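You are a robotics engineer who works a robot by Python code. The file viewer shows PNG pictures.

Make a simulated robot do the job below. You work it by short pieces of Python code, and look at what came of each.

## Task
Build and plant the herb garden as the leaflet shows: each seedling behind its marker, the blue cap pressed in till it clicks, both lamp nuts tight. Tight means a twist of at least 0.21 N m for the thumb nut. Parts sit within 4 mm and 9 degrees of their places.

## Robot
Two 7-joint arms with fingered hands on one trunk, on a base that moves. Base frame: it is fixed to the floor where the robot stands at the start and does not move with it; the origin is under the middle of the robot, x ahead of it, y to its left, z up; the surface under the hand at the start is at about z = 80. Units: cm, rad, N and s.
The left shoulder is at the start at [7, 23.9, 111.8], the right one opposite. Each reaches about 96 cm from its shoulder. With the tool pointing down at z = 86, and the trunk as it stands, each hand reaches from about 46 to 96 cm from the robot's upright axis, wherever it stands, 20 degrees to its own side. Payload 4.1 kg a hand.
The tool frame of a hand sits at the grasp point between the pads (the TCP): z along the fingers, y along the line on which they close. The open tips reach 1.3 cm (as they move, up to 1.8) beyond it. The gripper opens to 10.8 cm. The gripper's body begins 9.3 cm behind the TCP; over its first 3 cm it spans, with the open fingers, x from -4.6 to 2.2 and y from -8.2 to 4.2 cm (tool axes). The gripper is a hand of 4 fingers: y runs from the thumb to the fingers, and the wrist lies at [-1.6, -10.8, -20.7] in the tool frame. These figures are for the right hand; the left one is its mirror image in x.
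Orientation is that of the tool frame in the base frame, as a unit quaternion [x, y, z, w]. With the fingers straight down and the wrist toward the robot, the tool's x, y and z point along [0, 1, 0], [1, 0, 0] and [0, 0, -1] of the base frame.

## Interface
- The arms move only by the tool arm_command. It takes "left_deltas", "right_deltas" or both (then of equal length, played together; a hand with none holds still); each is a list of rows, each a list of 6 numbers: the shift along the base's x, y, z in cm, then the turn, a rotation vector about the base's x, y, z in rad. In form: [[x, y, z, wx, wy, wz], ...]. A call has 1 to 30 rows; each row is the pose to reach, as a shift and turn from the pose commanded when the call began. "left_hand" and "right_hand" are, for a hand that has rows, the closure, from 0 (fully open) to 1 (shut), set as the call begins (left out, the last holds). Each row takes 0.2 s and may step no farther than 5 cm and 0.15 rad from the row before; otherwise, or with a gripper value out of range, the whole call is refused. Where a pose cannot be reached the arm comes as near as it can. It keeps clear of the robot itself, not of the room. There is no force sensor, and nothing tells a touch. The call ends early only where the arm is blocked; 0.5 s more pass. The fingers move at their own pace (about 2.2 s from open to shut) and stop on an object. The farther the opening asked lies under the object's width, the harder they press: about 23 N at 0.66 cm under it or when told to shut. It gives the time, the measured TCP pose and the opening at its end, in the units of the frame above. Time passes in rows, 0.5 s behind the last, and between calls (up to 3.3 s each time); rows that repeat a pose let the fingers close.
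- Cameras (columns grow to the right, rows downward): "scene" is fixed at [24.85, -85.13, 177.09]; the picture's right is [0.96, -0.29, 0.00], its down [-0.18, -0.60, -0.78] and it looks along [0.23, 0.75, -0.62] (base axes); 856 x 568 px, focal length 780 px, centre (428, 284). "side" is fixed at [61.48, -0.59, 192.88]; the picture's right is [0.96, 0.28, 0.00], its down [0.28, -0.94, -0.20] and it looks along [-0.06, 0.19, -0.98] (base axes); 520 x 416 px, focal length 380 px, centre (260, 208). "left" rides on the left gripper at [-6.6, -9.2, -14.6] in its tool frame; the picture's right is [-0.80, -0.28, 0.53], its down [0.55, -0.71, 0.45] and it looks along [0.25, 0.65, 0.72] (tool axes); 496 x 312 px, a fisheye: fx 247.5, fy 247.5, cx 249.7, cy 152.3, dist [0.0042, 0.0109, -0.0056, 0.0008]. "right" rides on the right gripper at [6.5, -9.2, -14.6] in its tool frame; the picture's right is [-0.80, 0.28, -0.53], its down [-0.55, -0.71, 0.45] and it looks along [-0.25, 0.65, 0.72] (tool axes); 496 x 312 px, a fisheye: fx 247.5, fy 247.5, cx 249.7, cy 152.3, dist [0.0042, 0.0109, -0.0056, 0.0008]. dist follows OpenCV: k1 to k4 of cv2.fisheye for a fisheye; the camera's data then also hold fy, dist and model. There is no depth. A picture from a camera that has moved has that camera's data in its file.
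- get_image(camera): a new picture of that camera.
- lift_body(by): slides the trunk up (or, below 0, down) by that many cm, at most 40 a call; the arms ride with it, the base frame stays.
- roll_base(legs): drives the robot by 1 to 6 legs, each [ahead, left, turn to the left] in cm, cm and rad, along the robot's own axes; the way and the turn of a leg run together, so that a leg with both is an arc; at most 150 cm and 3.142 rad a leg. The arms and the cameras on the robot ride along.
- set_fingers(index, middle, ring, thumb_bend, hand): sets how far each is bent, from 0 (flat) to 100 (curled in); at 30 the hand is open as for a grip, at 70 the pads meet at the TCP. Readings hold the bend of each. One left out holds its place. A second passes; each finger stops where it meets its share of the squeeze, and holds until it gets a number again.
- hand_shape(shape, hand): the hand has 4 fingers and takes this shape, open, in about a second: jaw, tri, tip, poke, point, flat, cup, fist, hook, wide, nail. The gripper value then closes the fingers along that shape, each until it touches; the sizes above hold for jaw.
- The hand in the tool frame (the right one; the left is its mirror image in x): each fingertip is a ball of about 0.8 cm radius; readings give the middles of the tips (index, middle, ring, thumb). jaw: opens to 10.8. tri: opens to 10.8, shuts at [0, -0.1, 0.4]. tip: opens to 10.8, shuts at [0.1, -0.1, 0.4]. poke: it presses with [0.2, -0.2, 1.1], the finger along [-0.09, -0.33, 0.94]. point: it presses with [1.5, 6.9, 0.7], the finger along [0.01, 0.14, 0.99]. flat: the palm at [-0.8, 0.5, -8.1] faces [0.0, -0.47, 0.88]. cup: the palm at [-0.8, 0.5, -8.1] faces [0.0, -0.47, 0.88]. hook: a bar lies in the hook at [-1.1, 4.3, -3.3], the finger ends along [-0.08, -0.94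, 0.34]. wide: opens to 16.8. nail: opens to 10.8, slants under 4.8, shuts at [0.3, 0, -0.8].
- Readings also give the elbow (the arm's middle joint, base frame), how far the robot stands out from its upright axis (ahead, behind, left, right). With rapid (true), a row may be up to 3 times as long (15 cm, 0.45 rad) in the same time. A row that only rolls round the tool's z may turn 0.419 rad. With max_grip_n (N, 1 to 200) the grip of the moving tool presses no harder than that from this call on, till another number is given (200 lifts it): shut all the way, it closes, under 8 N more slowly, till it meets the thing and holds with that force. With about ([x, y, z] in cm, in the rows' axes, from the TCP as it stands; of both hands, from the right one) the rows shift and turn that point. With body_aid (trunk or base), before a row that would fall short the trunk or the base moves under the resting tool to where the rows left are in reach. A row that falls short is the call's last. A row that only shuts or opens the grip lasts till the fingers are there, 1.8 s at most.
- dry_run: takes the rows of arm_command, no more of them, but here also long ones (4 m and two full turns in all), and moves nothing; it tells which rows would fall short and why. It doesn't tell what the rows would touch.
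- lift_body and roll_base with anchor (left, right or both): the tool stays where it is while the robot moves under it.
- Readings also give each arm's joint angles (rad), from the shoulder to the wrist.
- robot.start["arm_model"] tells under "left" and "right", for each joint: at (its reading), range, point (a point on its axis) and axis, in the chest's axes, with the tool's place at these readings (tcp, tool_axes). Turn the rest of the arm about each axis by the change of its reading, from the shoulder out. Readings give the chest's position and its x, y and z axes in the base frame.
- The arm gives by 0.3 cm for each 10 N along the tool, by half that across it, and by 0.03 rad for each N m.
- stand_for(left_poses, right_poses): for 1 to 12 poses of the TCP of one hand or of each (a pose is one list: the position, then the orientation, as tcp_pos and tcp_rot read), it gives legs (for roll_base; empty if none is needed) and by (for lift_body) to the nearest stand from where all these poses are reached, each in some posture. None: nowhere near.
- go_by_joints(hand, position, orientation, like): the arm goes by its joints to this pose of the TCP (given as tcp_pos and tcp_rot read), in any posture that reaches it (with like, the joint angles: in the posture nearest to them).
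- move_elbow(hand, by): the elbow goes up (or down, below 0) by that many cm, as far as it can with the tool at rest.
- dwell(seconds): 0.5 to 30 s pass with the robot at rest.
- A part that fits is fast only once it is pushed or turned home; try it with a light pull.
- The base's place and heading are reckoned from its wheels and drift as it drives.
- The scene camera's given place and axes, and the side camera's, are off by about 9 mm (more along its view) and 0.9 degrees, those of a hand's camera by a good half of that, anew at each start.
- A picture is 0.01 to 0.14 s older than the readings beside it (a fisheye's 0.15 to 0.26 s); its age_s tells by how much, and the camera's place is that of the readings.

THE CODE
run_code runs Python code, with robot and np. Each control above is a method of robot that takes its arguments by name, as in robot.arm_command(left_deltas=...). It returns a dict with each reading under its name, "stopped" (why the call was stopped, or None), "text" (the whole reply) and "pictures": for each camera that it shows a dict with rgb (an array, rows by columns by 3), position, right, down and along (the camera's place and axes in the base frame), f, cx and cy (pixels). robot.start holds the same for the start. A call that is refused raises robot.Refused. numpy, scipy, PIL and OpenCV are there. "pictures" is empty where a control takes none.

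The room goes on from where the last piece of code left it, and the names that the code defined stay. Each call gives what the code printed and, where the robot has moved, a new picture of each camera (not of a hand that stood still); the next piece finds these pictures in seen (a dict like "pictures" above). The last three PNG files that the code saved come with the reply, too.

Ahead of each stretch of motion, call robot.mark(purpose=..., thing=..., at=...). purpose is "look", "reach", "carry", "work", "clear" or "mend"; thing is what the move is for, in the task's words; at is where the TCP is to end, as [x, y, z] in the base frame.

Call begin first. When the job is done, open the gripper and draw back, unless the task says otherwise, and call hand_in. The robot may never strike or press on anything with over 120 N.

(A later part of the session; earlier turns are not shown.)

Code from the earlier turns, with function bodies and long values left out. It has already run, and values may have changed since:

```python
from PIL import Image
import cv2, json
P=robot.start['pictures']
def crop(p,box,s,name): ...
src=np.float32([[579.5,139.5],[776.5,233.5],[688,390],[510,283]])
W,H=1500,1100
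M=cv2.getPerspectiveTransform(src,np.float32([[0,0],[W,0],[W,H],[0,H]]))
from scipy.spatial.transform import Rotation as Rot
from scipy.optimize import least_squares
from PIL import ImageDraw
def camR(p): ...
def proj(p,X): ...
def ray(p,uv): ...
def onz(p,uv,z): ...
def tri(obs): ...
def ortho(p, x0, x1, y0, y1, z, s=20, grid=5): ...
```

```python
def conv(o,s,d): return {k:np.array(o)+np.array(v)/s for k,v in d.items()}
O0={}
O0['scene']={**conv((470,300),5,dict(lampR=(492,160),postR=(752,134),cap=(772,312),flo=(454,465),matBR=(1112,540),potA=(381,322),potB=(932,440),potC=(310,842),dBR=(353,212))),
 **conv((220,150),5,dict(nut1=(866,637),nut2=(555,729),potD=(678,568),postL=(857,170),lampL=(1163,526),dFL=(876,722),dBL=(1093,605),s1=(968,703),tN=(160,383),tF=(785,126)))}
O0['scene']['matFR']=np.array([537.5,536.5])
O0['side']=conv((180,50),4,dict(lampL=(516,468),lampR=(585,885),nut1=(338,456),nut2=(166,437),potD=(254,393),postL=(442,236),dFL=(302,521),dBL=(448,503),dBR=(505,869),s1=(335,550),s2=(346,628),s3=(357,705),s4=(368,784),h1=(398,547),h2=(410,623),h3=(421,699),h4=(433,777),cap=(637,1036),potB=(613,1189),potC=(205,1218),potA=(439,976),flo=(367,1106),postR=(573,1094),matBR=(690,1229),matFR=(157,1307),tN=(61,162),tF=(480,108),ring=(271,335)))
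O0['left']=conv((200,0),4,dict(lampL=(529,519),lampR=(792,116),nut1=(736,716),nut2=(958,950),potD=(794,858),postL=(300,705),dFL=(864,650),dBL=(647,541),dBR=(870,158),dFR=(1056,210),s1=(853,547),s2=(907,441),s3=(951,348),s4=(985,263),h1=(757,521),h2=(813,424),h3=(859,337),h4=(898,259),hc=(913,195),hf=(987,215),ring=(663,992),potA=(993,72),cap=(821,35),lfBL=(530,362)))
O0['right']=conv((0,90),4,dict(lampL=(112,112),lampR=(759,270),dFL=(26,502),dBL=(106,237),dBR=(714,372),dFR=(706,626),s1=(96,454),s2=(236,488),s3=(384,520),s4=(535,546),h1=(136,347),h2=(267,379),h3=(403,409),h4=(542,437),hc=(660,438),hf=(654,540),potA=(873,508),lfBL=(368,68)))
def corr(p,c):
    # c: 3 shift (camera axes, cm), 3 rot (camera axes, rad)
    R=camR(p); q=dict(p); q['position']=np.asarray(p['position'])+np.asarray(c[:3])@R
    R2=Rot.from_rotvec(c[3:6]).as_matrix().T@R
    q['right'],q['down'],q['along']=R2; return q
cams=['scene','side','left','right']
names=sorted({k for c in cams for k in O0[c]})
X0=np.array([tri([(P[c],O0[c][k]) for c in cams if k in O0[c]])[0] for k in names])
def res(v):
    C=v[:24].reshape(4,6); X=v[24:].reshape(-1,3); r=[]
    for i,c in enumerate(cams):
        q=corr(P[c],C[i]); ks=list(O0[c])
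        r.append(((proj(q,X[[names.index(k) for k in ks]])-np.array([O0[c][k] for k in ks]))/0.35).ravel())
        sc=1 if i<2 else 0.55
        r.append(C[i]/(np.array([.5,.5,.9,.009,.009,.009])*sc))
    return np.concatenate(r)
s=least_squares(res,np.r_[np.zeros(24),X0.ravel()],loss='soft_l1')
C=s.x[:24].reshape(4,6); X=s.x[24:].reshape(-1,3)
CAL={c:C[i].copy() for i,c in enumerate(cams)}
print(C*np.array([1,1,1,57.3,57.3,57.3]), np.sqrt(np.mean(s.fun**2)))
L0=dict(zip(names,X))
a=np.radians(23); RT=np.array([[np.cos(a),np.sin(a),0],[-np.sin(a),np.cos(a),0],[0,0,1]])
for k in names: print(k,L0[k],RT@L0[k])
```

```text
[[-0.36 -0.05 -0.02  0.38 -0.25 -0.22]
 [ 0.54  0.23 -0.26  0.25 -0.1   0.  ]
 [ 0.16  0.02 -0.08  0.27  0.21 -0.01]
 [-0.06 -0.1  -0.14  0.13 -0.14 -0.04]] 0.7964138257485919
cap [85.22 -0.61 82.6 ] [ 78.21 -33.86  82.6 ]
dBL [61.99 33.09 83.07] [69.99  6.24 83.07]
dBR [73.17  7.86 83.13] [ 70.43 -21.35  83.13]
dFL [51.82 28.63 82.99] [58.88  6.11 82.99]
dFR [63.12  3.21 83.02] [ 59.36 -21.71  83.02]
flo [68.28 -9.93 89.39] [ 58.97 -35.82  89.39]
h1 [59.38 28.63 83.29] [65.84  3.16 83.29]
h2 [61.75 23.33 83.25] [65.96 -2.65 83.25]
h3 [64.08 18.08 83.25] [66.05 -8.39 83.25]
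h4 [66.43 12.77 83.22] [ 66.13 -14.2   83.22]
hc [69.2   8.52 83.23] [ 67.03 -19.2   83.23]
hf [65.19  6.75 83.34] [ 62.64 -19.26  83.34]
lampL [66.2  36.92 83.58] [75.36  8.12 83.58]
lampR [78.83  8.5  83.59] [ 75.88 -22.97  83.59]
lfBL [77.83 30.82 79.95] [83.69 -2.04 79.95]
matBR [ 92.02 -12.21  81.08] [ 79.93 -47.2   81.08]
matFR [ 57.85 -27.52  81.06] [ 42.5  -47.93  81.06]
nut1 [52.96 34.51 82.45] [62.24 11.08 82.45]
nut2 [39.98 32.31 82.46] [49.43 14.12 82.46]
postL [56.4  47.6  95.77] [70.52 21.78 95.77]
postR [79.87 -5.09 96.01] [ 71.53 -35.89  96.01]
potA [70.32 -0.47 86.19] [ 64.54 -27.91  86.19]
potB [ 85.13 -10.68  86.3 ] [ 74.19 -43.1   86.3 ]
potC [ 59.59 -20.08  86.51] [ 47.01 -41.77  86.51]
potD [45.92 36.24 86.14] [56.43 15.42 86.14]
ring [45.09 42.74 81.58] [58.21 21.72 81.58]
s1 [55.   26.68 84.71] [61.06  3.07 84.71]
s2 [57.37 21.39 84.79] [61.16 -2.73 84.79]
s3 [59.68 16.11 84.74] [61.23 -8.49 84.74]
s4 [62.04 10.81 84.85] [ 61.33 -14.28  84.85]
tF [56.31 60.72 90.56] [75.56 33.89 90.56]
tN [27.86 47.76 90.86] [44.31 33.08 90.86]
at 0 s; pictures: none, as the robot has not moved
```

```python
def zoom(p,box,s,name=None,marks=None,gam=1.0,ticks=10):
    rgb=p['rgb'] if isinstance(p,dict) else p
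    if gam!=1: rgb=(255*(rgb/255.)**gam).astype('u1')
    im=Image.fromarray(rgb).crop(box); im=im.resize((int(im.width*s),int(im.height*s)),Image.BICUBIC)
    d=ImageDraw.Draw(im)
    if ticks:
        for u in range((box[0]//ticks+1)*ticks,box[2],ticks): d.line([(u-box[0])*s,0,(u-box[0])*s,5],fill=(255,255,0)); d.text(((u-box[0])*s-8,6),str(u),fill=(255,255,0))
        for v in range((box[1]//ticks+1)*ticks,box[3],ticks): d.line([0,(v-box[1])*s,5,(v-box[1])*s],fill=(255,255,0)); d.text((7,(v-box[1])*s-5),str(v),fill=(255,255,0))
    for m in (marks or []):
        pts,col=m if isinstance(m,tuple) else (m,(255,0,0))
        q=(proj(p,np.atleast_2d(pts))-box[:2])*s
        for u,v in q: d.ellipse([u-1,v-1,u+1,v+1],fill=col)
    if name: im.save(name)
    return im
zoom(P['scene'],(0,200,330,568),3,'a.png',gam=0.55,ticks=20)
zoom(P['scene'],(225,160,405,290),7,'b.png',gam=0.8)
zoom(P['side'],(180,60,320,130),9,'c.png',gam=0.9)
```

```text
at 0 s; pictures: a.png, b.png, c.png
```

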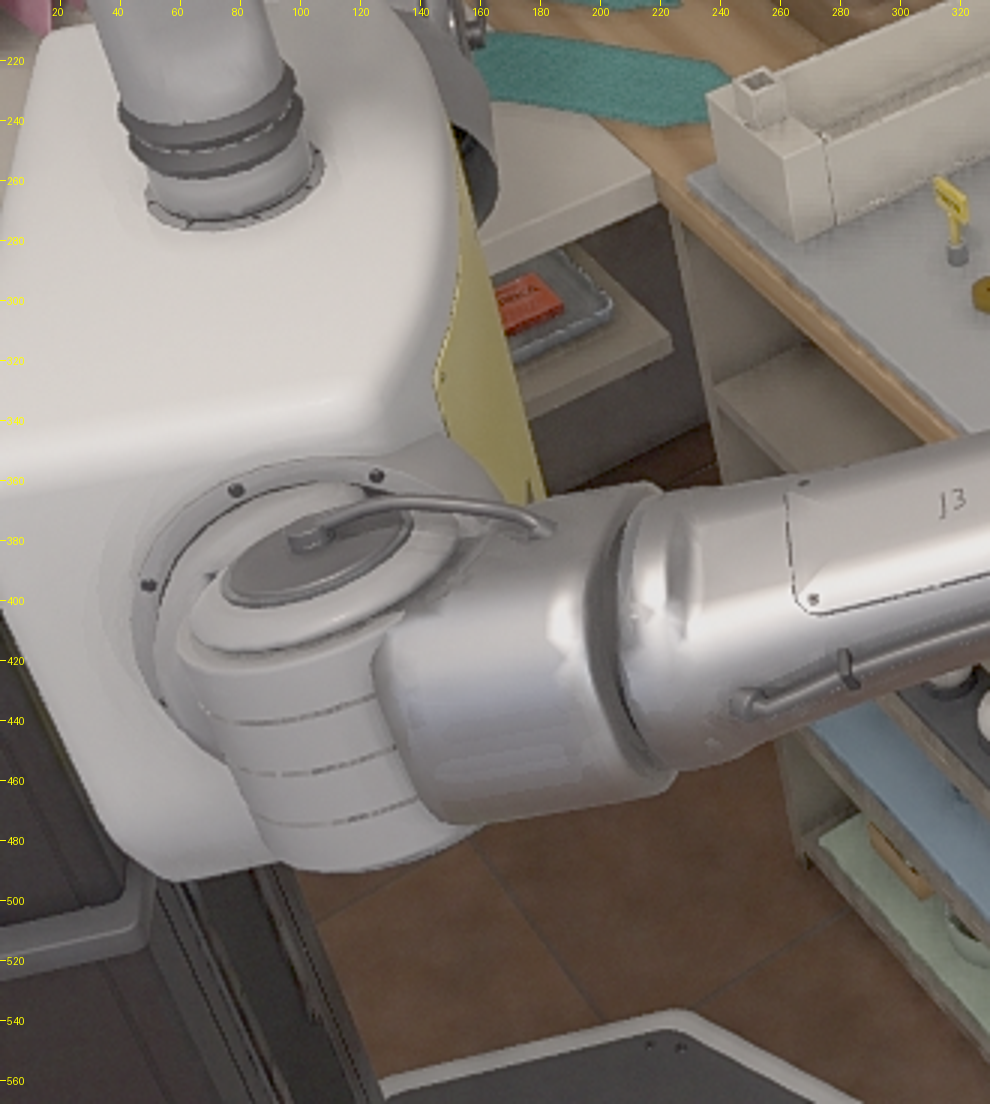

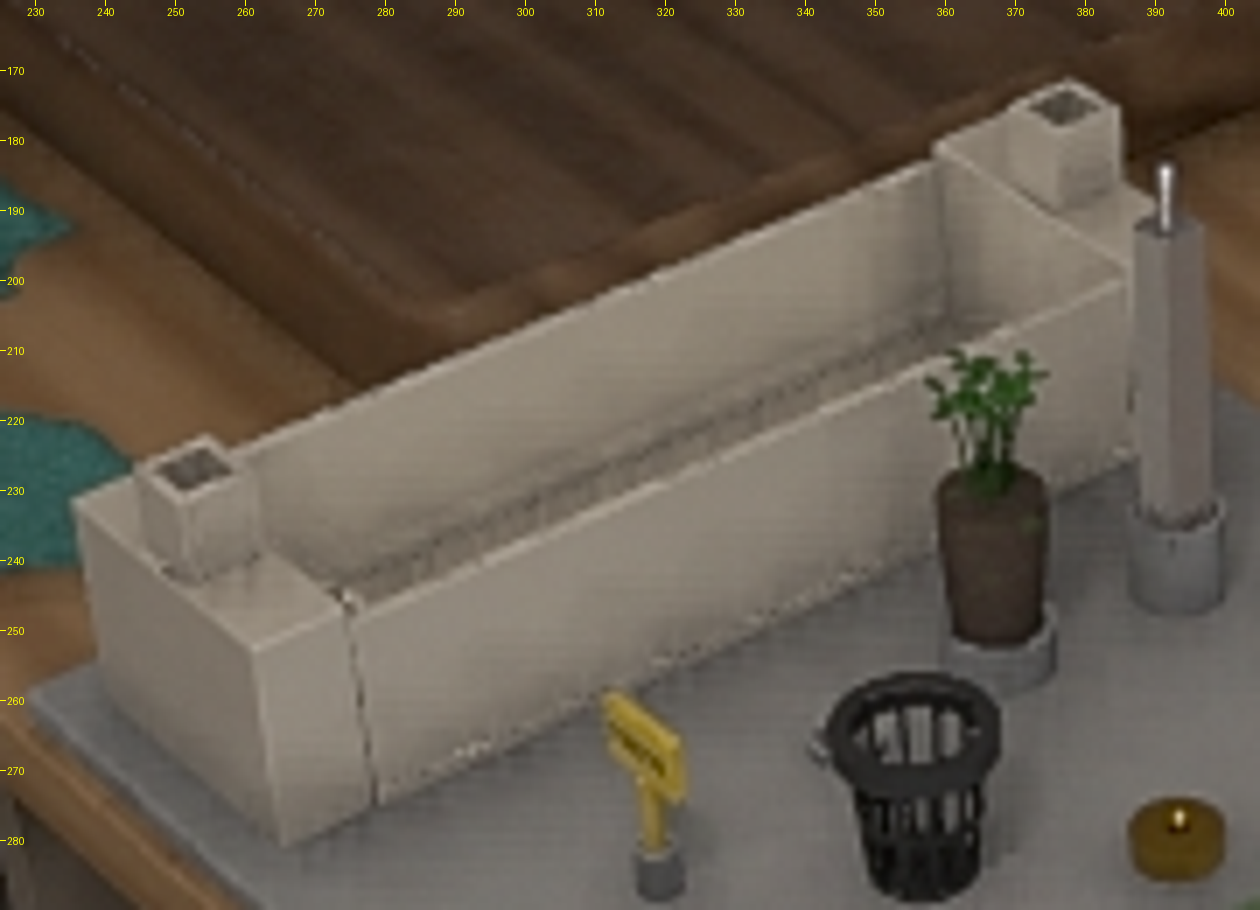

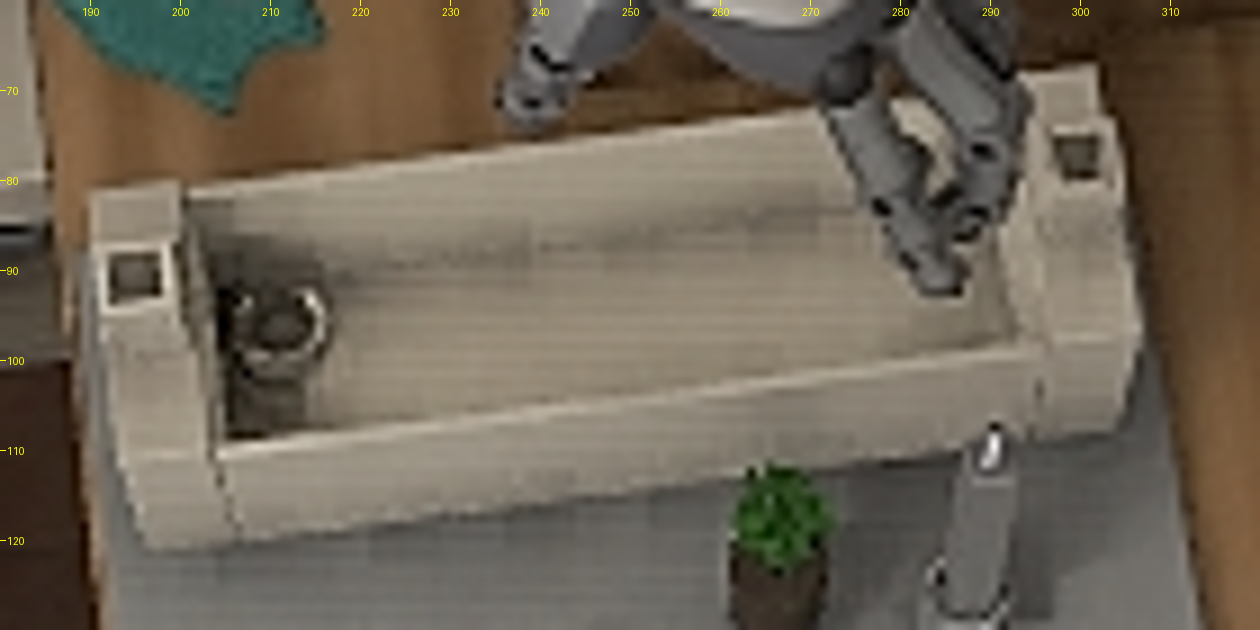

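```python
A0=np.radians(24.0)
RT=Rot.from_euler('z',-A0).as_matrix()   # base -> table axes (n,u,z)
def toT(X): return np.asarray(X,float)@RT.T
def toB(X): return np.asarray(X,float)@RT
def picT(p):
    q=dict(p)
    for k in ('position','right','down','along'): q[k]=toT(p[k])
    return q
FR=[]   # frames: raw pictures in table axes
ST={'r':robot.start}
def keep(pics,tag,r=None):
    r=r or ST['r']; ids={}
    for c,p in pics.items():
        q=picT(p); q['cam']=c; q['tag']=tag; q['id']=len(FR)
        if c in('left','right'):
            q['tcp']=toT(r[c+'_tcp_pos']); q['rot']=RT@Rot.from_quat(r[c+'_tcp_rot']).as_matrix(); q['tips']=np.array(r[c+'_fingertips'])
        FR.append(q); ids[c]=q['id']
    return ids
print(keep(P,'start'))
def show(r,hands=('left','right')):
    for h in hands:
        R=RT@Rot.from_quat(r[h+'_tcp_rot']).as_matrix()
        e=Rot.from_matrix(R@np.array([[0,1,0],[1,0,0],[0,0,-1.]])).as_euler('xyz',degrees=True)
        print(h,'T',toT(r[h+'_tcp_pos']),'rpy',e,'open',r[h+'_opening'],r[h+'_shape'],'bend',r[h+'_bend'],'elbow',toT(r[h+'_elbow']))
    print('t',r['time'],'stopped',r['stopped'])
robot.mark(purpose='reach',thing='tank',at=list(toB([42,41,107.2])))
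r=robot.roll_base(legs=[[-4.5,-7.6,0.419]]); ST['r']=r
print(r['text']); show(r); print(list(r['pictures']))
```

```text
{'scene': 0, 'right': 1, 'left': 2, 'side': 3}
time: 1.8
left_tcp_pos: [21.81, 54.59, 107.18]
left_tcp_rot: [0.543, 0.84, -0.001, -0.001]
left_opening: 10.76
left_shape: jaw
left_bend: [30.0, 30.0, 30.0, 30.0]
left_fingertips: [[-0.95, 6.1, 0.37], [1.04, 6.27, 0.39], [2.82, 6.24, 0.05], [0.66, -6.09, 0.17]]
left_joint angles: [-0.016, 1.538, 0.515, 2.274, 1.457, -1.475, 0.688]
left_elbow: [-19.92, 52.47, 112.16]
right_tcp_pos: [52.69, 21.38, 107.78]
right_tcp_rot: [0.544, 0.839, -0.003, 0.001]
right_opening: 10.79
right_shape: jaw
right_bend: [30.0, 30.0, 30.0, 30.0]
right_fingertips: [[0.79, 6.08, 0.36], [-0.99, 6.16, 0.39], [-2.75, 6.18, 0.07], [-0.69, -6.02, 0.11]]
right_joint angles: [1.703, 0.6, -1.049, 1.536, -1.991, 1.651, -1.916]
right_elbow: [51.1, -16.88, 122.67]
trunk travel left (down, up): [-62.5, 31.5]
robot x, y, heading: [-3.0, -8.54, 0.421]
stands out: [70.9, 28.9, 69.7, 36.4]
chest position: [-2.44, -8.0, 111.92]
chest axes: [[0.9127, 0.4085, -0.0042], [-0.4085, 0.9127, -0.0022], [0.003, 0.0037, 1.0]]
left T [ 42.13  41.   107.18] rpy [0.03 0.16 0.24] open 10.76 jaw bend [30.0, 30.0, 30.0, 30.0] elbow [  3.14  56.04 112.16]
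right T [ 56.83  -1.9  107.78] rpy [-0.28  0.23  0.08] open 10.79 jaw bend [30.0, 30.0, 30.0, 30.0] elbow [ 39.82 -36.2  122.67]
t 1.8 stopped None
[]
at 2 s; pictures: scene, right, left, side
```

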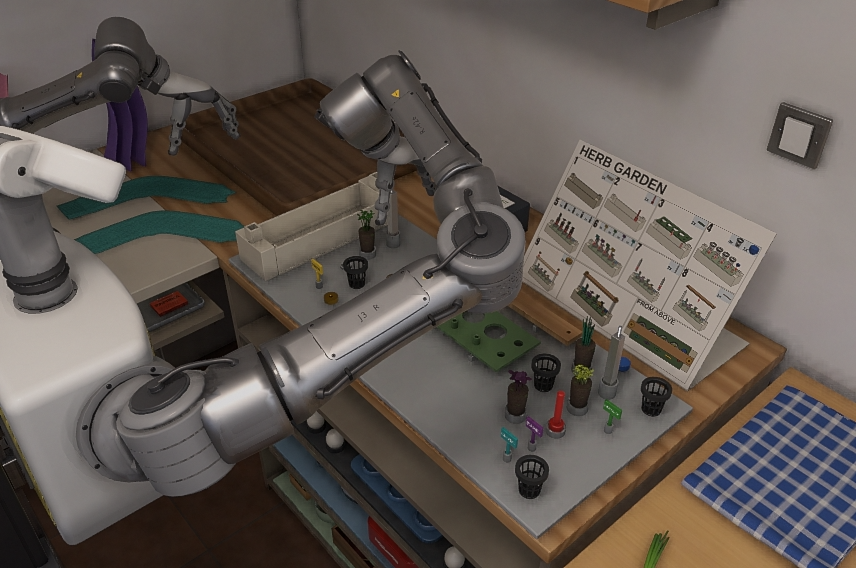

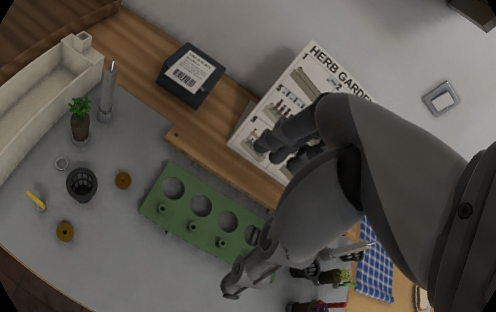

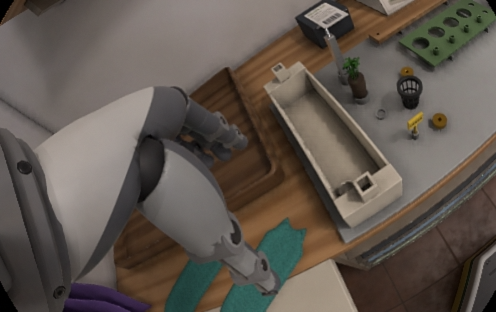

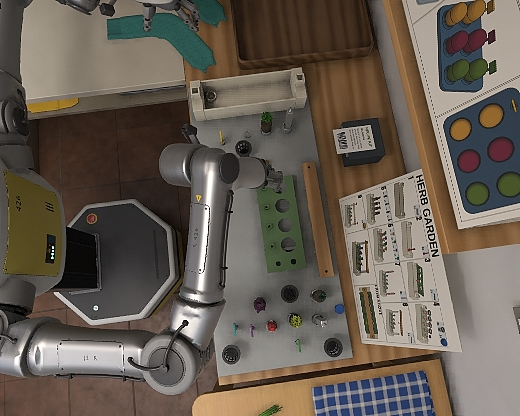

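```python
r=robot.get_image(camera='left'); print(r['text'][:600]); print([k for k in r])
print(keep(seen,'stand'))
for f in FR:
    if 'tcp' in f: print(f['cam'],(f['position']-f['tcp'])@f['rot'],np.round(camR(f)@f['rot'],4).tolist())
zoom(seen['left'],(250,0,496,250),5,'a.png',gam=0.85)
zoom(seen['right'],(0,20,270,270),5,'b.png',gam=0.8)
```

```text
taken
['stopped', 'text', 'taken', 'pictures']
{'scene': 4, 'right': 5, 'left': 6, 'side': 7}
right [  6.5   -9.16 -14.65] [[-0.7983, 0.2836, -0.5313], [-0.5491, -0.7051, 0.4487], [-0.2473, 0.6499, 0.7186]]
left [ -6.54  -9.15 -14.59] [[-0.7986, -0.2835, 0.5309], [0.549, -0.7046, 0.4496], [0.2466, 0.6505, 0.7183]]
right [  6.51  -9.22 -14.54] [[-0.7991, 0.282, -0.531], [-0.5478, -0.7054, 0.4497], [-0.2477, 0.6503, 0.7182]]
left [ -6.4   -9.05 -14.62] [[-0.7981, -0.2818, 0.5325], [0.5488, -0.7047, 0.4496], [0.2486, 0.6511, 0.7171]]
at 2 s; pictures: a.png, b.png
```

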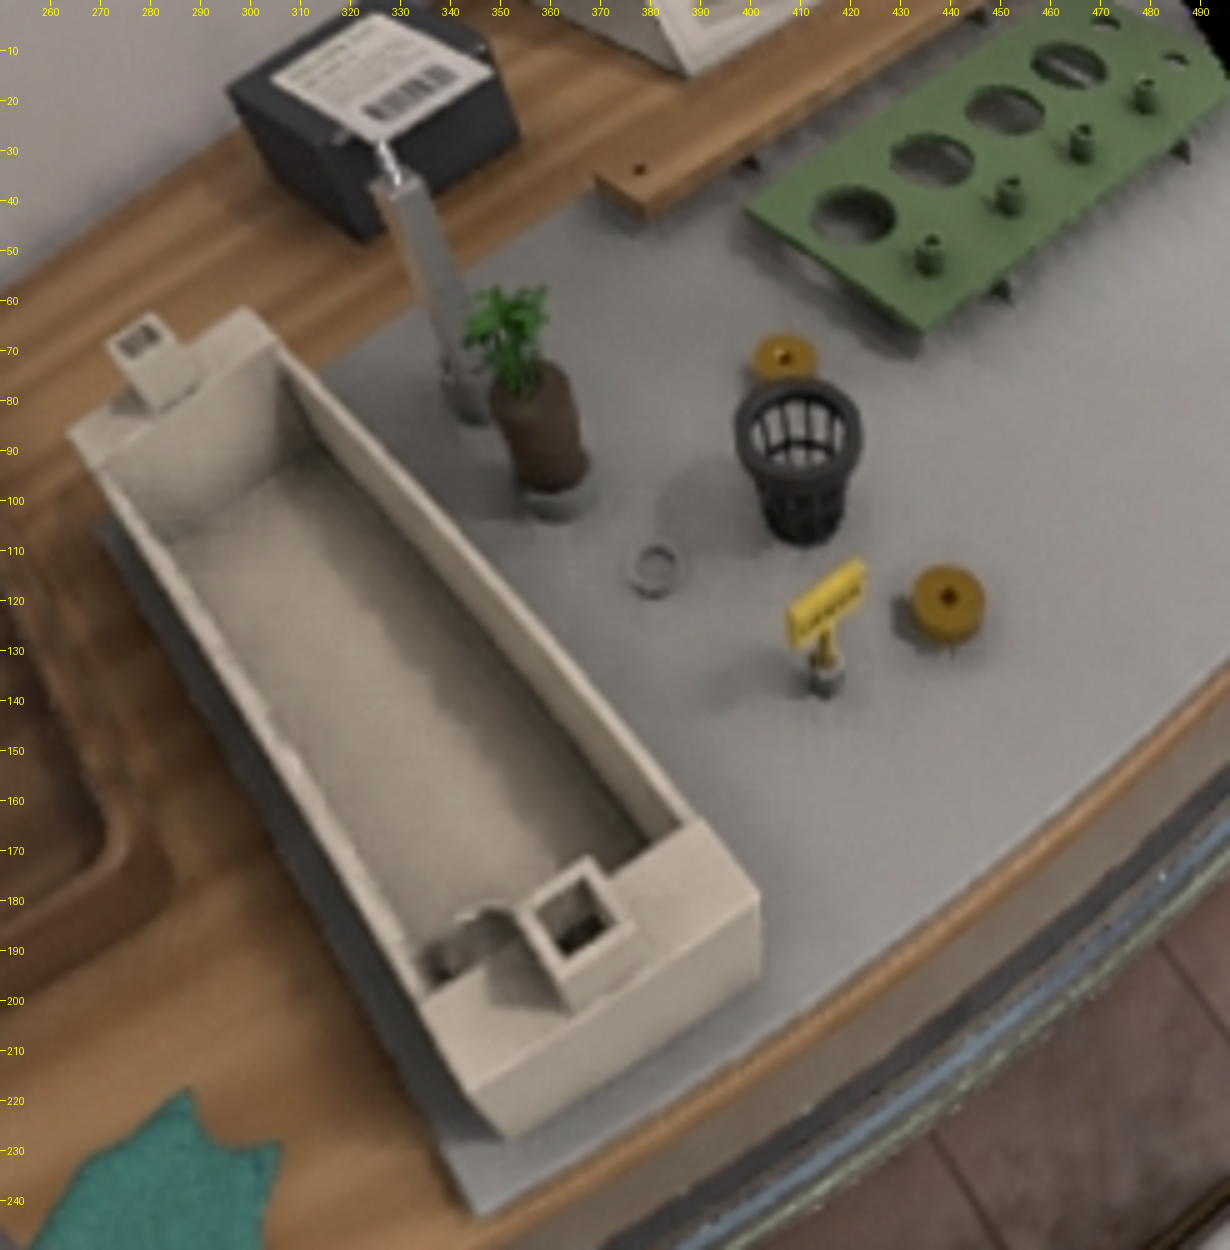

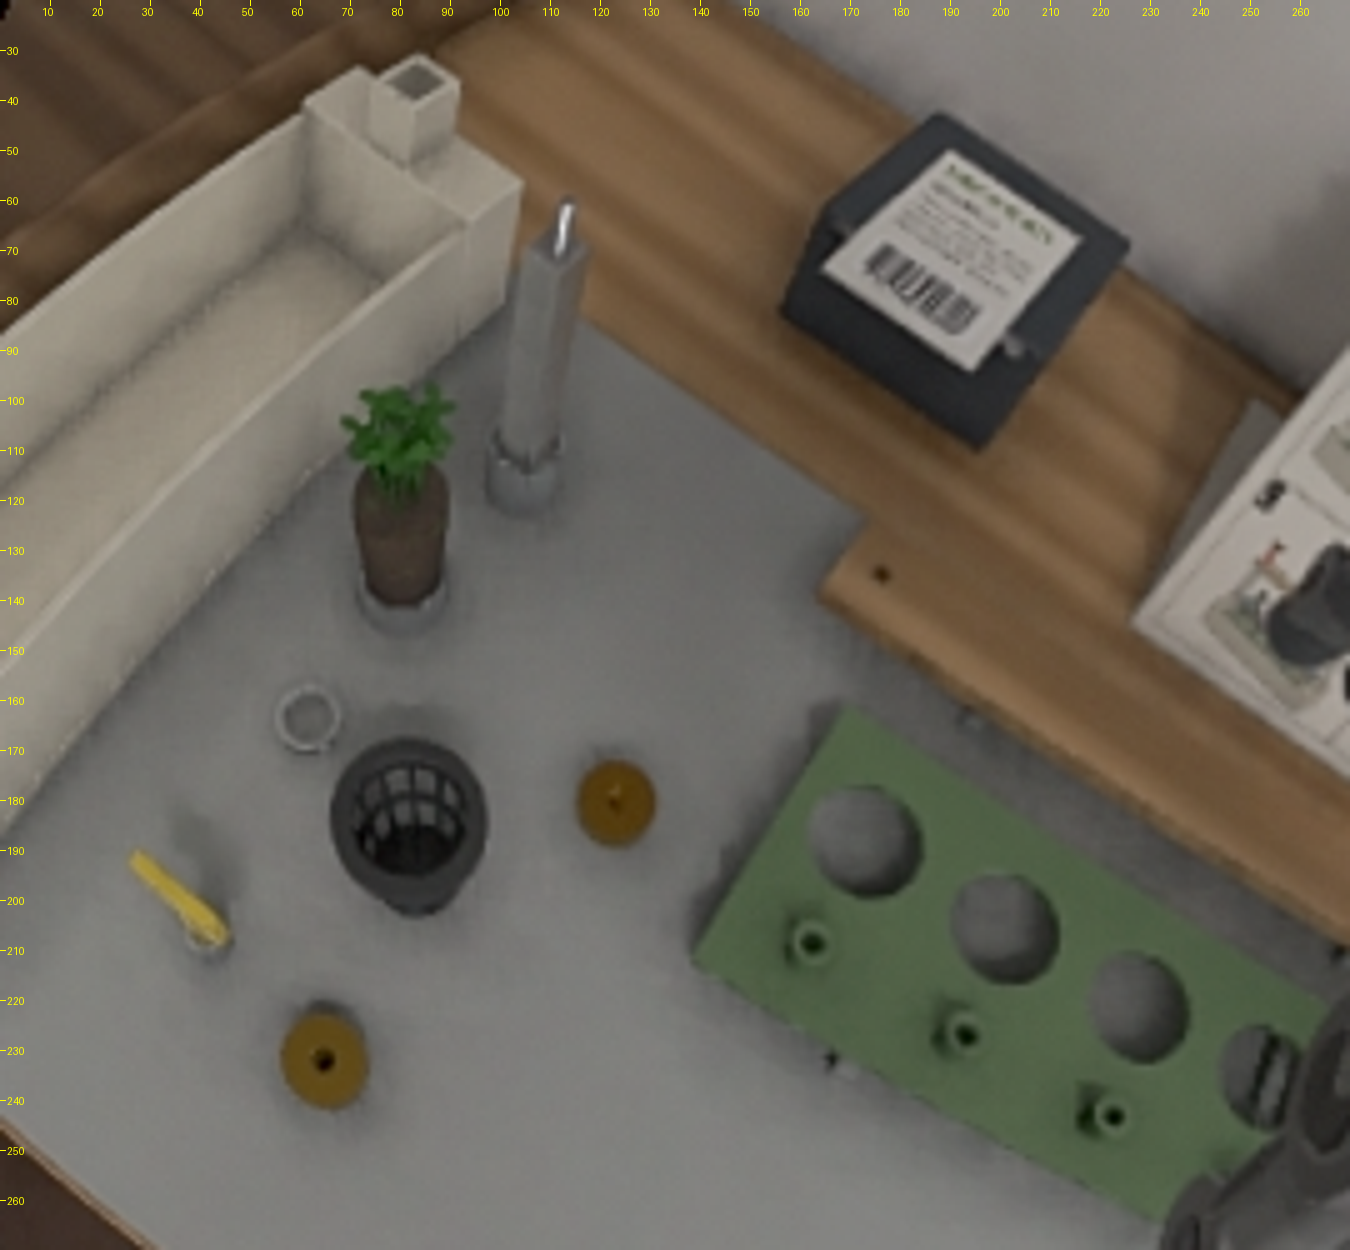

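```python
src='''
import scipy.sparse as sp, scipy.sparse.linalg as spl
from scipy.ndimage import map_coordinates, gaussian_filter
def rv(w):
    w=np.asarray(w,float); t=np.sqrt(w@w); K=np.array([[0,-w[2],w[1]],[w[2],0,-w[0]],[-w[1],w[0],0]])
    return np.eye(3)+K if t<1e-9 else np.eye(3)+np.sin(t)/t*K+(1-np.cos(t))/t**2*K@K
def orth(R):
    u,s,vt=np.linalg.svd(R); return u@vt
def camR(p):
    return p['R'] if 'R' in p else orth(np.array([p['right'],p['down'],p['along']],float))
MOUNT={'right':(np.array([6.5,-9.17,-14.6]),orth(np.array([[-0.7985,0.2828,-0.5314],[-0.5486,-0.705,0.4494],[-0.2476,0.6504,0.718]]))),
       'left':(np.array([-6.5,-9.17,-14.6]),orth(np.array([[-0.7985,-0.2828,0.5314],[0.5486,-0.705,0.4494],[0.2476,0.6504,0.718]])))}
def par(name,val,sig=None,mean=None):
    val=np.array(val,float); PAR[name]=val
    PRI[name]=(val.copy() if mean is None else np.array(mean,float),np.ones(len(val))*(np.array(sig,float) if sig is not None else 30.))
def tool(i):
    f=FR[i]
    if 'T0' not in f:
        m,Rm=MOUNT[f['cam']]; R=camR(f).T@Rm; f['T0']=(f['position']-R@m,R)
    t,R=f['T0']; k='f%d'%i
    if k not in PAR: par(k,np.zeros(6),[.05,.05,.05,.002,.002,.002])
    e=PAR[k]; t=t+e[:3]; R=rv(e[3:])@R
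    if f['tag']=='start':
        o=PAR['odo']; Rz=rv([0,0,o[2]]); t=Rz@t+[o[0],o[1],0]; R=Rz@R
    return t,R
def cam(i):
    f=FR[i]; c=PAR['cal_'+f['cam']]; q={k:f[k] for k in ('f','cx','cy','fy','dist','model','rgb') if k in f}
    if f['cam'] in MOUNT:
        t,Rt=tool(i); m,Rm=MOUNT[f['cam']]; pos=t+Rt@m; R=Rm@Rt.T
    else:
        if 'R' not in f: f['R']=camR(f)
        pos=f['position']; R=f['R']
    q['position']=pos+c[:3]@R; q['R']=rv(c[3:6]).T@R
    if len(c)>6:
        q['f']=q['f']*(1+c[6])
        if 'fy' in q: q['fy']=q['fy']*(1+c[6])
    return q
def fdeps(i):
    f=FR[i]; d=['cal_'+f['cam']]
    if f['cam'] in MOUNT:
        tool(i); d.append('f%d'%i)
        if f['tag']=='start': d.append('odo')
    return d
def ores(o):
    if o['i'] is None: return np.ravel(o['fn']())
    e=proj(cam(o['i']),o['fn']())-o['tgt']
    return (e.ravel() if o['nrm'] is None else (e*o['nrm']).sum(1))/o['sig']
def addobs(key,i,fn,deps,tgt,nrm=None,sig=0.4):
    OBS[key]=dict(i=i,fn=fn,deps=list(dict.fromkeys(list(deps)+(fdeps(i) if i is not None else []))),tgt=None if tgt is None else np.atleast_2d(np.array(tgt,float)),nrm=nrm,sig=sig)
def pt(i,name,uv,sig=0.45):
    if name not in PAR: par(name,onz(cam(i),uv,84))
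    addobs((i,name),i,lambda:PAR[name][None,:3],[name],uv,None,sig)
def solve(free=None,it=6,verbose=False):
    obs=[o for o in OBS.values() if free is None or any(d in free for d in o['deps'])]
    nm=list(free) if free is not None else list({d:0 for o in obs for d in o['deps']})
    off={}; n=0
    for k in nm: off[k]=n; n+=len(PAR[k])
    for _ in range(it):
        H=np.zeros((n,n)); g=np.zeros(n); tot=[]
        for o in obs:
            r0=ores(o); cols=[]; idx=[]
            for d in o['deps']:
                if d not in off: continue
                v=PAR[d]
                for j in range(len(v)):
                    x=v[j]; v[j]=x+1e-5; cols.append((ores(o)-r0)/1e-5); v[j]=x; idx.append(off[d]+j)
            J=np.array(cols).T; w=1/np.sqrt(1+(r0/1.5)**2) if o['i'] is not None else np.ones(len(r0))
            H[np.ix_(idx,idx)]+=J.T@(J*w[:,None]); g[idx]+=J.T@(w*r0); tot.append(r0)
        for k in nm:
            m,s=PRI[k]; ix=np.arange(off[k],off[k]+len(m)); H[ix,ix]+=1/s**2; g[ix]+=(PAR[k]-m)/s**2
        dx=-np.linalg.solve(H,g)
        for k in nm: PAR[k]+=dx[off[k]:off[k]+len(PAR[k])]
        if np.abs(dx).max()<2e-3: break
    sd=np.sqrt(np.diag(np.linalg.inv(H)))
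    for k in nm: SD[k]=sd[off[k]:off[k]+len(PAR[k])]
    return float(np.sqrt(np.mean(np.concatenate(tot)**2)))
def report(th=2.0,sel=None):
    for k,o in OBS.items():
        if sel and not sel(k): continue
        r=ores(o)
        if len(r) and np.sqrt(np.mean(r**2))>th: print(k,'rms px %.2f'%(np.sqrt(np.mean(r**2))*(o['sig'] if o['i'] is not None else 1)),np.round(r*o['sig'],1) if len(r)<=3 else len(r))
def cals():
    for c in ('scene','side','left','right'): print(c,PAR['cal_'+c][:6]*[1,1,1,57.3,57.3,57.3],'sd',SD['cal_'+c][:6]*[1,1,1,57.3,57.3,57.3])
'''
PAR={};PRI={};OBS={};SD={}
exec(src)
for c in cams: par('cal_'+c,CAL[c],np.array([.5,.5,.8,.009,.009,.009])*(1 if c in('scene','side') else .55),mean=np.zeros(6))
par('odo',[0,0,0],[.5,.5,.01])
for k in names: par(k,toT(L0[k]))
for c,i in dict(scene=0,right=1,left=2,side=3).items():
    for k,uv in O0[c].items(): pt(i,k,uv)
for k,uv in conv((250,0),5,dict(tF=(139,339),tN=(573,917),lampL=(640,170),nut1=(785,357),nut2=(949,597),potD=(799,427),postL=(381,141),dFL=(921,328),dBL=(746,205),s1=(932,241),s2=(1013,183),s3=(1085,131),h1=(853,215),h2=(933,160),h3=(1005,110),h4=(1069,66),ring=(656,570),lfBL=(690,76),tNL=(468,1092),tNR=(759,895),tFL=(67,432),tFR=(243,306),lab1=(271,78),lab2=(384,139),lab3=(492,73),matFL=(482,1212))).items(): pt(6,k,uv)
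for k,uv in conv((0,20),5,dict(tF=(415,80),lampL=(882,574),nut1=(616,802),nut2=(325,1061),potD=(409,815),postL=(568,203),dFL=(692,958),dBL=(847,703),s1=(812,943),s2=(966,1035),s3=(1113,1116),h1=(865,842),h2=(1005,929),h3=(1140,1006),ring=(308,718),lfBL=(1132,622),tFL=(358,66),tFR=(524,184),lab1=(1083,239),lab2=(822,268),lab3=(973,371),lab0=(950,149))).items(): pt(5,k,uv)
OBS.pop((5,'lab1')); OBS.pop((5,'lab0')); pt(5,'lab1',(190,49.8))
for k,uv in conv((225,160),7,dict(tNL=(72,501),tNR=(255,650),tNRb=(285,846),matFL=(28,695))).items(): pt(0,k,uv)
for k,uv in conv((180,60),9,dict(tNL=(88,192),tNR=(107,456),tFL=(1097,63),tFR=(1142,334),tNRb=(147,549))).items(): pt(3,k,uv)
print(solve(it=12)); report(); cals(); print(PAR['odo'])
for k in PAR:
    if len(PAR[k])==3: print(k,PAR[k],SD.get(k))
```

```text
0.616147771957322
(3, 'flo') rms px 1.15 [1.4 0.8]
(3, 'postR') rms px 1.41 [1.8 0.8]
(3, 'tNR') rms px 0.95 [1.2 0.5]
scene [-0.25 -0.04 -0.15  0.36 -0.19 -0.05] sd [0.39 0.41 0.61 0.17 0.17 0.19]
side [ 0.37  0.02 -0.08  0.05  0.11  0.04] sd [0.39 0.39 0.41 0.2  0.22 0.18]
left [ 0.16 -0.   -0.09  0.22  0.31 -0.02] sd [0.21 0.22 0.29 0.18 0.2  0.17]
right [-0.1  -0.1  -0.11  0.17 -0.15 -0.07] sd [0.2  0.2  0.29 0.2  0.19 0.17]
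[ 0.22 -0.03 -0.  ]
odo [ 0.22 -0.03 -0.  ] [0.13 0.19 0.  ]
cap [ 77.83 -35.41  82.35] [0.38 0.34 0.4 ]
dBL [70.31  4.86 83.03] [0.33 0.24 0.37]
dBR [ 70.24 -22.76  83.03] [0.34 0.29 0.37]
dFL [59.2   4.91 82.99] [0.29 0.23 0.37]
dFR [ 59.15 -22.91  82.93] [0.31 0.3  0.42]
flo [ 58.41 -37.02  89.32] [0.33 0.33 0.37]
h1 [66.1   1.85 83.16] [0.32 0.24 0.37]
h2 [66.1  -3.96 83.12] [0.32 0.25 0.37]
h3 [66.1  -9.72 83.15] [0.32 0.26 0.38]
h4 [ 66.08 -15.53  83.1 ] [0.32 0.27 0.38]
hc [ 66.87 -20.55  83.13] [0.34 0.3  0.42]
hf [ 62.48 -20.52  83.25] [0.32 0.29 0.41]
lampL [75.73  6.63 83.45] [0.35 0.24 0.38]
lampR [ 75.67 -24.5   83.47] [0.36 0.3  0.38]
lfBL [83.86 -3.71 79.89] [0.4  0.27 0.42]
matBR [ 79.31 -48.8   80.83] [0.41 0.4  0.43]
matFR [ 41.78 -48.78  80.86] [0.32 0.37 0.41]
nut1 [62.63  9.83 82.33] [0.31 0.23 0.38]
nut2 [49.88 13.09 82.37] [0.28 0.22 0.37]
postL [71.17 20.4  95.75] [0.32 0.23 0.33]
postR [ 71.   -37.33  95.9 ] [0.36 0.34 0.36]
potA [ 64.22 -29.2   86.07] [0.32 0.3  0.36]
potB [ 73.63 -44.58  86.08] [0.37 0.37 0.39]
potC [ 46.42 -42.7   86.33] [0.31 0.34 0.37]
potD [56.93 14.27 86.12] [0.29 0.22 0.36]
ring [58.83 20.56 81.08] [0.3  0.24 0.4 ]
s1 [61.31  1.85 84.64] [0.3  0.23 0.36]
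s2 [61.31 -3.95 84.65] [0.3  0.24 0.36]
s3 [61.28 -9.72 84.62] [0.3  0.25 0.37]
s4 [ 61.26 -15.52  84.77] [0.31 0.26 0.38]
tF [76.25 32.07 90.8 ] [0.36 0.27 0.37]
tN [45.08 31.91 91.06] [0.27 0.24 0.37]
tNL [43.5  36.73 88.09] [0.28 0.26 0.4 ]
tNR [43.59 26.94 88.16] [0.27 0.23 0.37]
tFL [77.87 37.05 87.8 ] [0.38 0.29 0.39]
tFR [77.9  27.12 87.75] [0.37 0.26 0.39]
lab1 [95.36 16.11 87.06] [0.55 0.28 0.45]
lab2 [83.45 15.8  87.44] [0.44 0.26 0.41]
lab3 [84.38  8.37 86.64] [0.45 0.26 0.43]
matFL [41.85 38.66 80.86] [0.29 0.27 0.44]
lab0 [99.51 16.95 84.  ] None
tNRb [43.51 26.84 81.31] [0.29 0.31 0.44]
at 2 s; pictures: none, as the robot has not moved
```

```python
src2='''
R0=np.array([[0,1,0],[1,0,0],[0,0,-1.]])
def RY(yaw=0,pitch=0,roll=0):   # degrees; pitch about u, roll about n (before yaw)
    return Rot.from_euler('xyz',[roll,pitch,yaw],degrees=True).as_matrix()@R0
def rpy(R): return Rot.from_matrix(R@R0).as_euler('xyz',degrees=True)
def meas(h,r=None):
    r=r or ST['r']; return toT(r[h+'_tcp_pos']),RT@Rot.from_quat(r[h+'_tcp_rot']).as_matrix()
def plan(h,wps,acc=1.3,start=None):
    # wps: (pos, R or yaw or None, speed cm/row, blend cm)
    p0,Rr=start or CMD[h]; Ps=[p0]; Rs=[Rr]; V=[0]; B=[0]
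    for w in wps:
        w=list(w)+[None,4.5,4.0][len(w)-1:]
        Ps.append(np.array(w[0],float)); Rs.append(Rs[-1] if w[1] is None else (RY(w[1]) if np.isscalar(w[1]) else w[1])); V.append(w[2]); B.append(w[3])
    Q=[np.r_[Ps[0],0,0,0]]
    for i in range(1,len(Ps)):
        w=Rot.from_matrix(Rs[i]@Rr.T).as_rotvec(); Q.append(np.r_[Ps[i],w*32])
    Q=np.array(Q); L=[0]+[max(np.linalg.norm(Q[i,:3]-Q[i-1,:3]),np.linalg.norm(Q[i,3:]-Q[i-1,3:]),1e-6) for i in range(1,len(Q))]
    pts=[Q[0]]; vs=[V[1]]
    for i in range(1,len(Q)):
        if i<len(Q)-1:
            b1=min(B[i],L[i]*.5); b2=min(B[i],L[i+1]*.5); a=Q[i]+(Q[i-1]-Q[i])*b1/L[i]; c=Q[i]+(Q[i+1]-Q[i])*b2/L[i+1]
        else: a=Q[i]
        s=pts[-1]
        for t in np.linspace(0,1,41)[1:]: pts.append(s+(a-s)*t); vs.append(V[i])
        if i<len(Q)-1:
            for t in np.linspace(0,1,21)[1:]: pts.append((1-t)**2*a+2*t*(1-t)*Q[i]+t*t*c); vs.append(min(V[i]+(V[i+1]-V[i])*t,max(1.0,np.sqrt(2.5*max(b1,b2)))))
    pts=np.array(pts); d=np.diff(pts,axis=0); ds=np.maximum(np.linalg.norm(d[:,:3],axis=1),np.linalg.norm(d[:,3:],axis=1))+1e-9
    v=np.array(vs,float); v[0]=v[-1]=0.15
    for i in range(1,len(v)): v[i]=min(v[i],np.sqrt(v[i-1]**2+2*acc*ds[i-1]))
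    for i in range(len(v)-2,-1,-1): v[i]=min(v[i],np.sqrt(v[i+1]**2+2*acc*ds[i]))
    T=np.r_[0,np.cumsum(ds/(.5*(v[1:]+v[:-1])))]
    return T,pts,p0,Rr
def sample(pl,n):
    T,pts,p0,Rr=pl; tt=np.arange(1,n+1)/n*T[-1]
    q=np.stack([np.interp(tt,T,pts[:,j]) for j in range(6)],1)
    return [(x[:3],rv(x[3:]/32)@Rr) for x in q]
def rows_of(h,poses):
    p0,Rr=CMD[h]
    return [np.round(np.r_[toB(p-p0),toB(Rot.from_matrix(R@Rr.T).as_rotvec())],5).tolist() for p,R in poses]
def send(poses,grip={},dry=False,**kw):
    n=len(next(iter(poses.values())))
    for s in range(0,n,30):
        a={h+'_deltas':rows_of(h,ps[s:s+30]) for h,ps in poses.items()}
        if dry: return robot.dry_run(**a)
        if s==0: a.update({h+'_hand':float(g) for h,g in grip.items()})
        r=robot.arm_command(**a,**kw); ST['r']=r
        for h,ps in poses.items(): CMD[h]=ps[s:s+30][-1]
        if r['stopped']:
            print('STOPPED',r['stopped']); ST['stop']=True; raise RuntimeError('stopped: '+str(r['stopped']))
    return r
def move(left=None,right=None,lg=None,rg=None,minrows=1,hold=0,dry=False,quiet=False,**kw):
    pl={h:plan(h,w) for h,w in (('left',left),('right',right)) if w is not None}
    ns={h:max(1,int(np.ceil(p[0][-1]))) for h,p in pl.items()}; n=max(max(ns.values()),minrows)
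    poses={}
    for h,p in pl.items():
        m=min(n,int(ns[h]*1.6)); ps=sample(p,m); poses[h]=ps+[ps[-1]]*(n-m+hold)
    grip={h:g for h,g in (('left',lg),('right',rg)) if g is not None}
    for h in grip:
        if h not in poses: poses[h]=[CMD[h]]*(n+hold)
    r=send(poses,grip,dry,**kw)
    if dry: print(n,'rows:',r['text']); return r
    if not quiet: print(n,'rows'); [state(h) for h in poses]
    return r
def state(h):
    r=ST['r']; p,R=meas(h); print(h,'at',p,'rpy',rpy(R),'err',p-CMD[h][0],np.degrees(Rot.from_matrix(R@CMD[h][1].T).as_rotvec()),'open',r[h+'_opening'],'bend',r[h+'_bend'],'t',r['time'])
def grip(h,g,n=1,**kw):
    r=send({h:[CMD[h]]*n},{h:g},**kw); state(h); print('  tips',r[h+'_fingertips']); return r
def shape(h,s):
    r=robot.hand_shape(shape=s,hand=h); ST['r']=r; print(h,s,r[h+'_opening'],r[h+'_bend'],r[h+'_fingertips'])
def snap(tag,cs=('scene','side','left','right')):
    pics={}
    for c in cs: pics.update(robot.get_image(camera=c)['pictures'])
    ids=keep(pics,tag); ST['ids']=ids; print(tag,ids); return ids
def mark(purpose,thing,at): robot.mark(purpose=purpose,thing=thing,at=[round(float(x),1) for x in toB(at)])
'''
exec(src2)
CMD={'left':(np.array([42.12,41.03,107.2]),RY(0.15)),'right':(np.array([56.83,-1.9,107.8]),RY(0.1))}
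for i in (5,6): print(tool(i)[0],rpy(tool(i)[1]))
move(left=[((60.7,31.9,97),-89.6)],right=[((58.4,-37,100),0)],dry=True)
mark('reach','tank',(60.7,31.9,97))
shape('left','wide'); shape('right','tri')
```

```text
[ 56.78  -1.86 107.72] [-0.2   0.2   0.07]
[ 42.25  41.1  107.23] [-0.03  0.09  0.17]
15 rows: every row is in reach
left fingertips at the last pose, as now bent (base frame): [[44.0, 47.6, 96.8], [45.8, 48.3, 96.8], [47.4, 49.1, 97.2], [40.4, 59.4, 97.0]]
right fingertips at the last pose, as now bent (base frame): [[73.4, -7.1, 99.7], [74.3, -8.8, 99.7], [75.0, -10.4, 100.1], [62.9, -13.5, 99.9]]
left wide 16.57 [13.0, 14.0, 11.0, 0.0] [[-0.92, 9.09, -1.85], [0.99, 9.12, -1.79], [2.69, 9.06, -2.1], [1.09, -9.01, -1.61]]
right tri 10.53 [30.0, 30.0, 92.0, 31.0] [[0.97, 6.1, 0.47], [-0.99, 6.16, 0.39], [-2.69, -0.71, -5.4], [-0.69, -6.02, 0.11]]
at 4 s; pictures: scene, left, side
```

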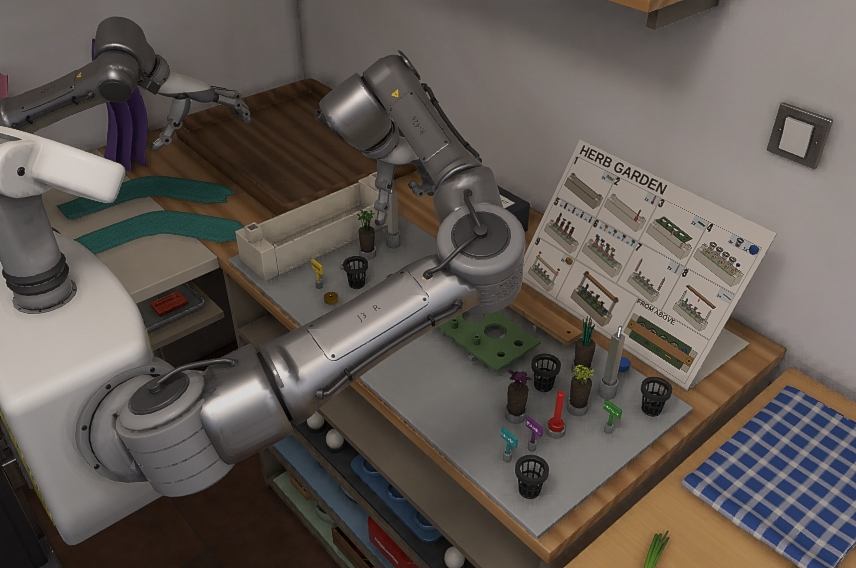

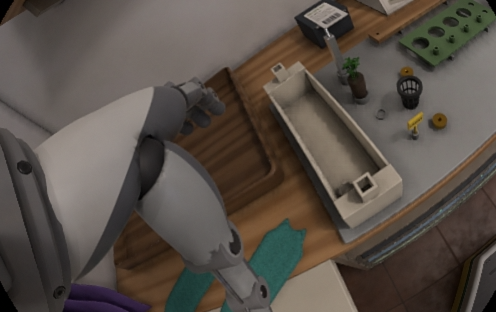

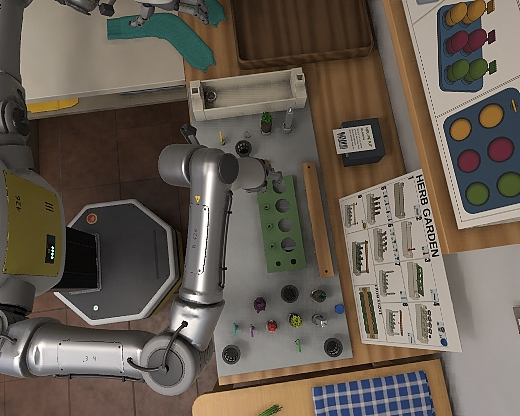

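```python
mark('reach','tank',(60.7,31.9,96))
r=move(left=[((60.7,31.9,96),-89.6)],right=[((58.4,-37,99),0)],lg=0.25,rg=0.68)
print(r['left_fingertips'],r['right_fingertips'])
ids=snap('hover_tank')
for h in('left','right'): t,R=tool(ids[h]); print(t,rpy(R))
LM=[k for k in PAR if len(PAR[k])==3 and k!='odo']
zoom(cam(ids['left']),(0,0,496,312),3,'a.png',marks=[np.array([PAR[k] for k in LM])],gam=.8,ticks=20)
zoom(cam(ids['right']),(0,0,496,312),3,'b.png',marks=[np.array([PAR[k] for k in LM])],gam=.7,ticks=20)
```

```text
15 rows
left at [60.22 31.8  96.2 ] rpy [ -0.16  -0.2  -89.63] err [-0.48 -0.1   0.2 ] [-0.2   0.16 -0.03] open 12.47 bend [26.0, 26.0, 25.0, 6.0] t 7.8
right at [ 58.04 -36.98  99.13] rpy [-0.12  0.19  0.08] err [-0.36  0.02  0.13] [-0.12  0.19  0.08] open 3.51 bend [57.0, 57.0, 95.0, 56.0] t 7.8
[[-0.93, 6.98, -0.09], [0.97, 7.11, -0.14], [2.73, 7.1, -0.56], [0.84, -6.98, -0.25]] [[0.93, 2.45, 0.58], [-0.83, 2.58, 0.41], [-2.66, -0.67, -5.95], [-0.23, -2.54, 0.34]]
hover_tank {'scene': 8, 'side': 9, 'left': 10, 'right': 11}
[60.25 31.78 96.31] [  0.07  -0.24 -89.51]
[ 58.2  -36.93  99.07] [-0.18  0.16 -0.01]
at 8 s; pictures: scene, right, left, side, a.png, b.png
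```

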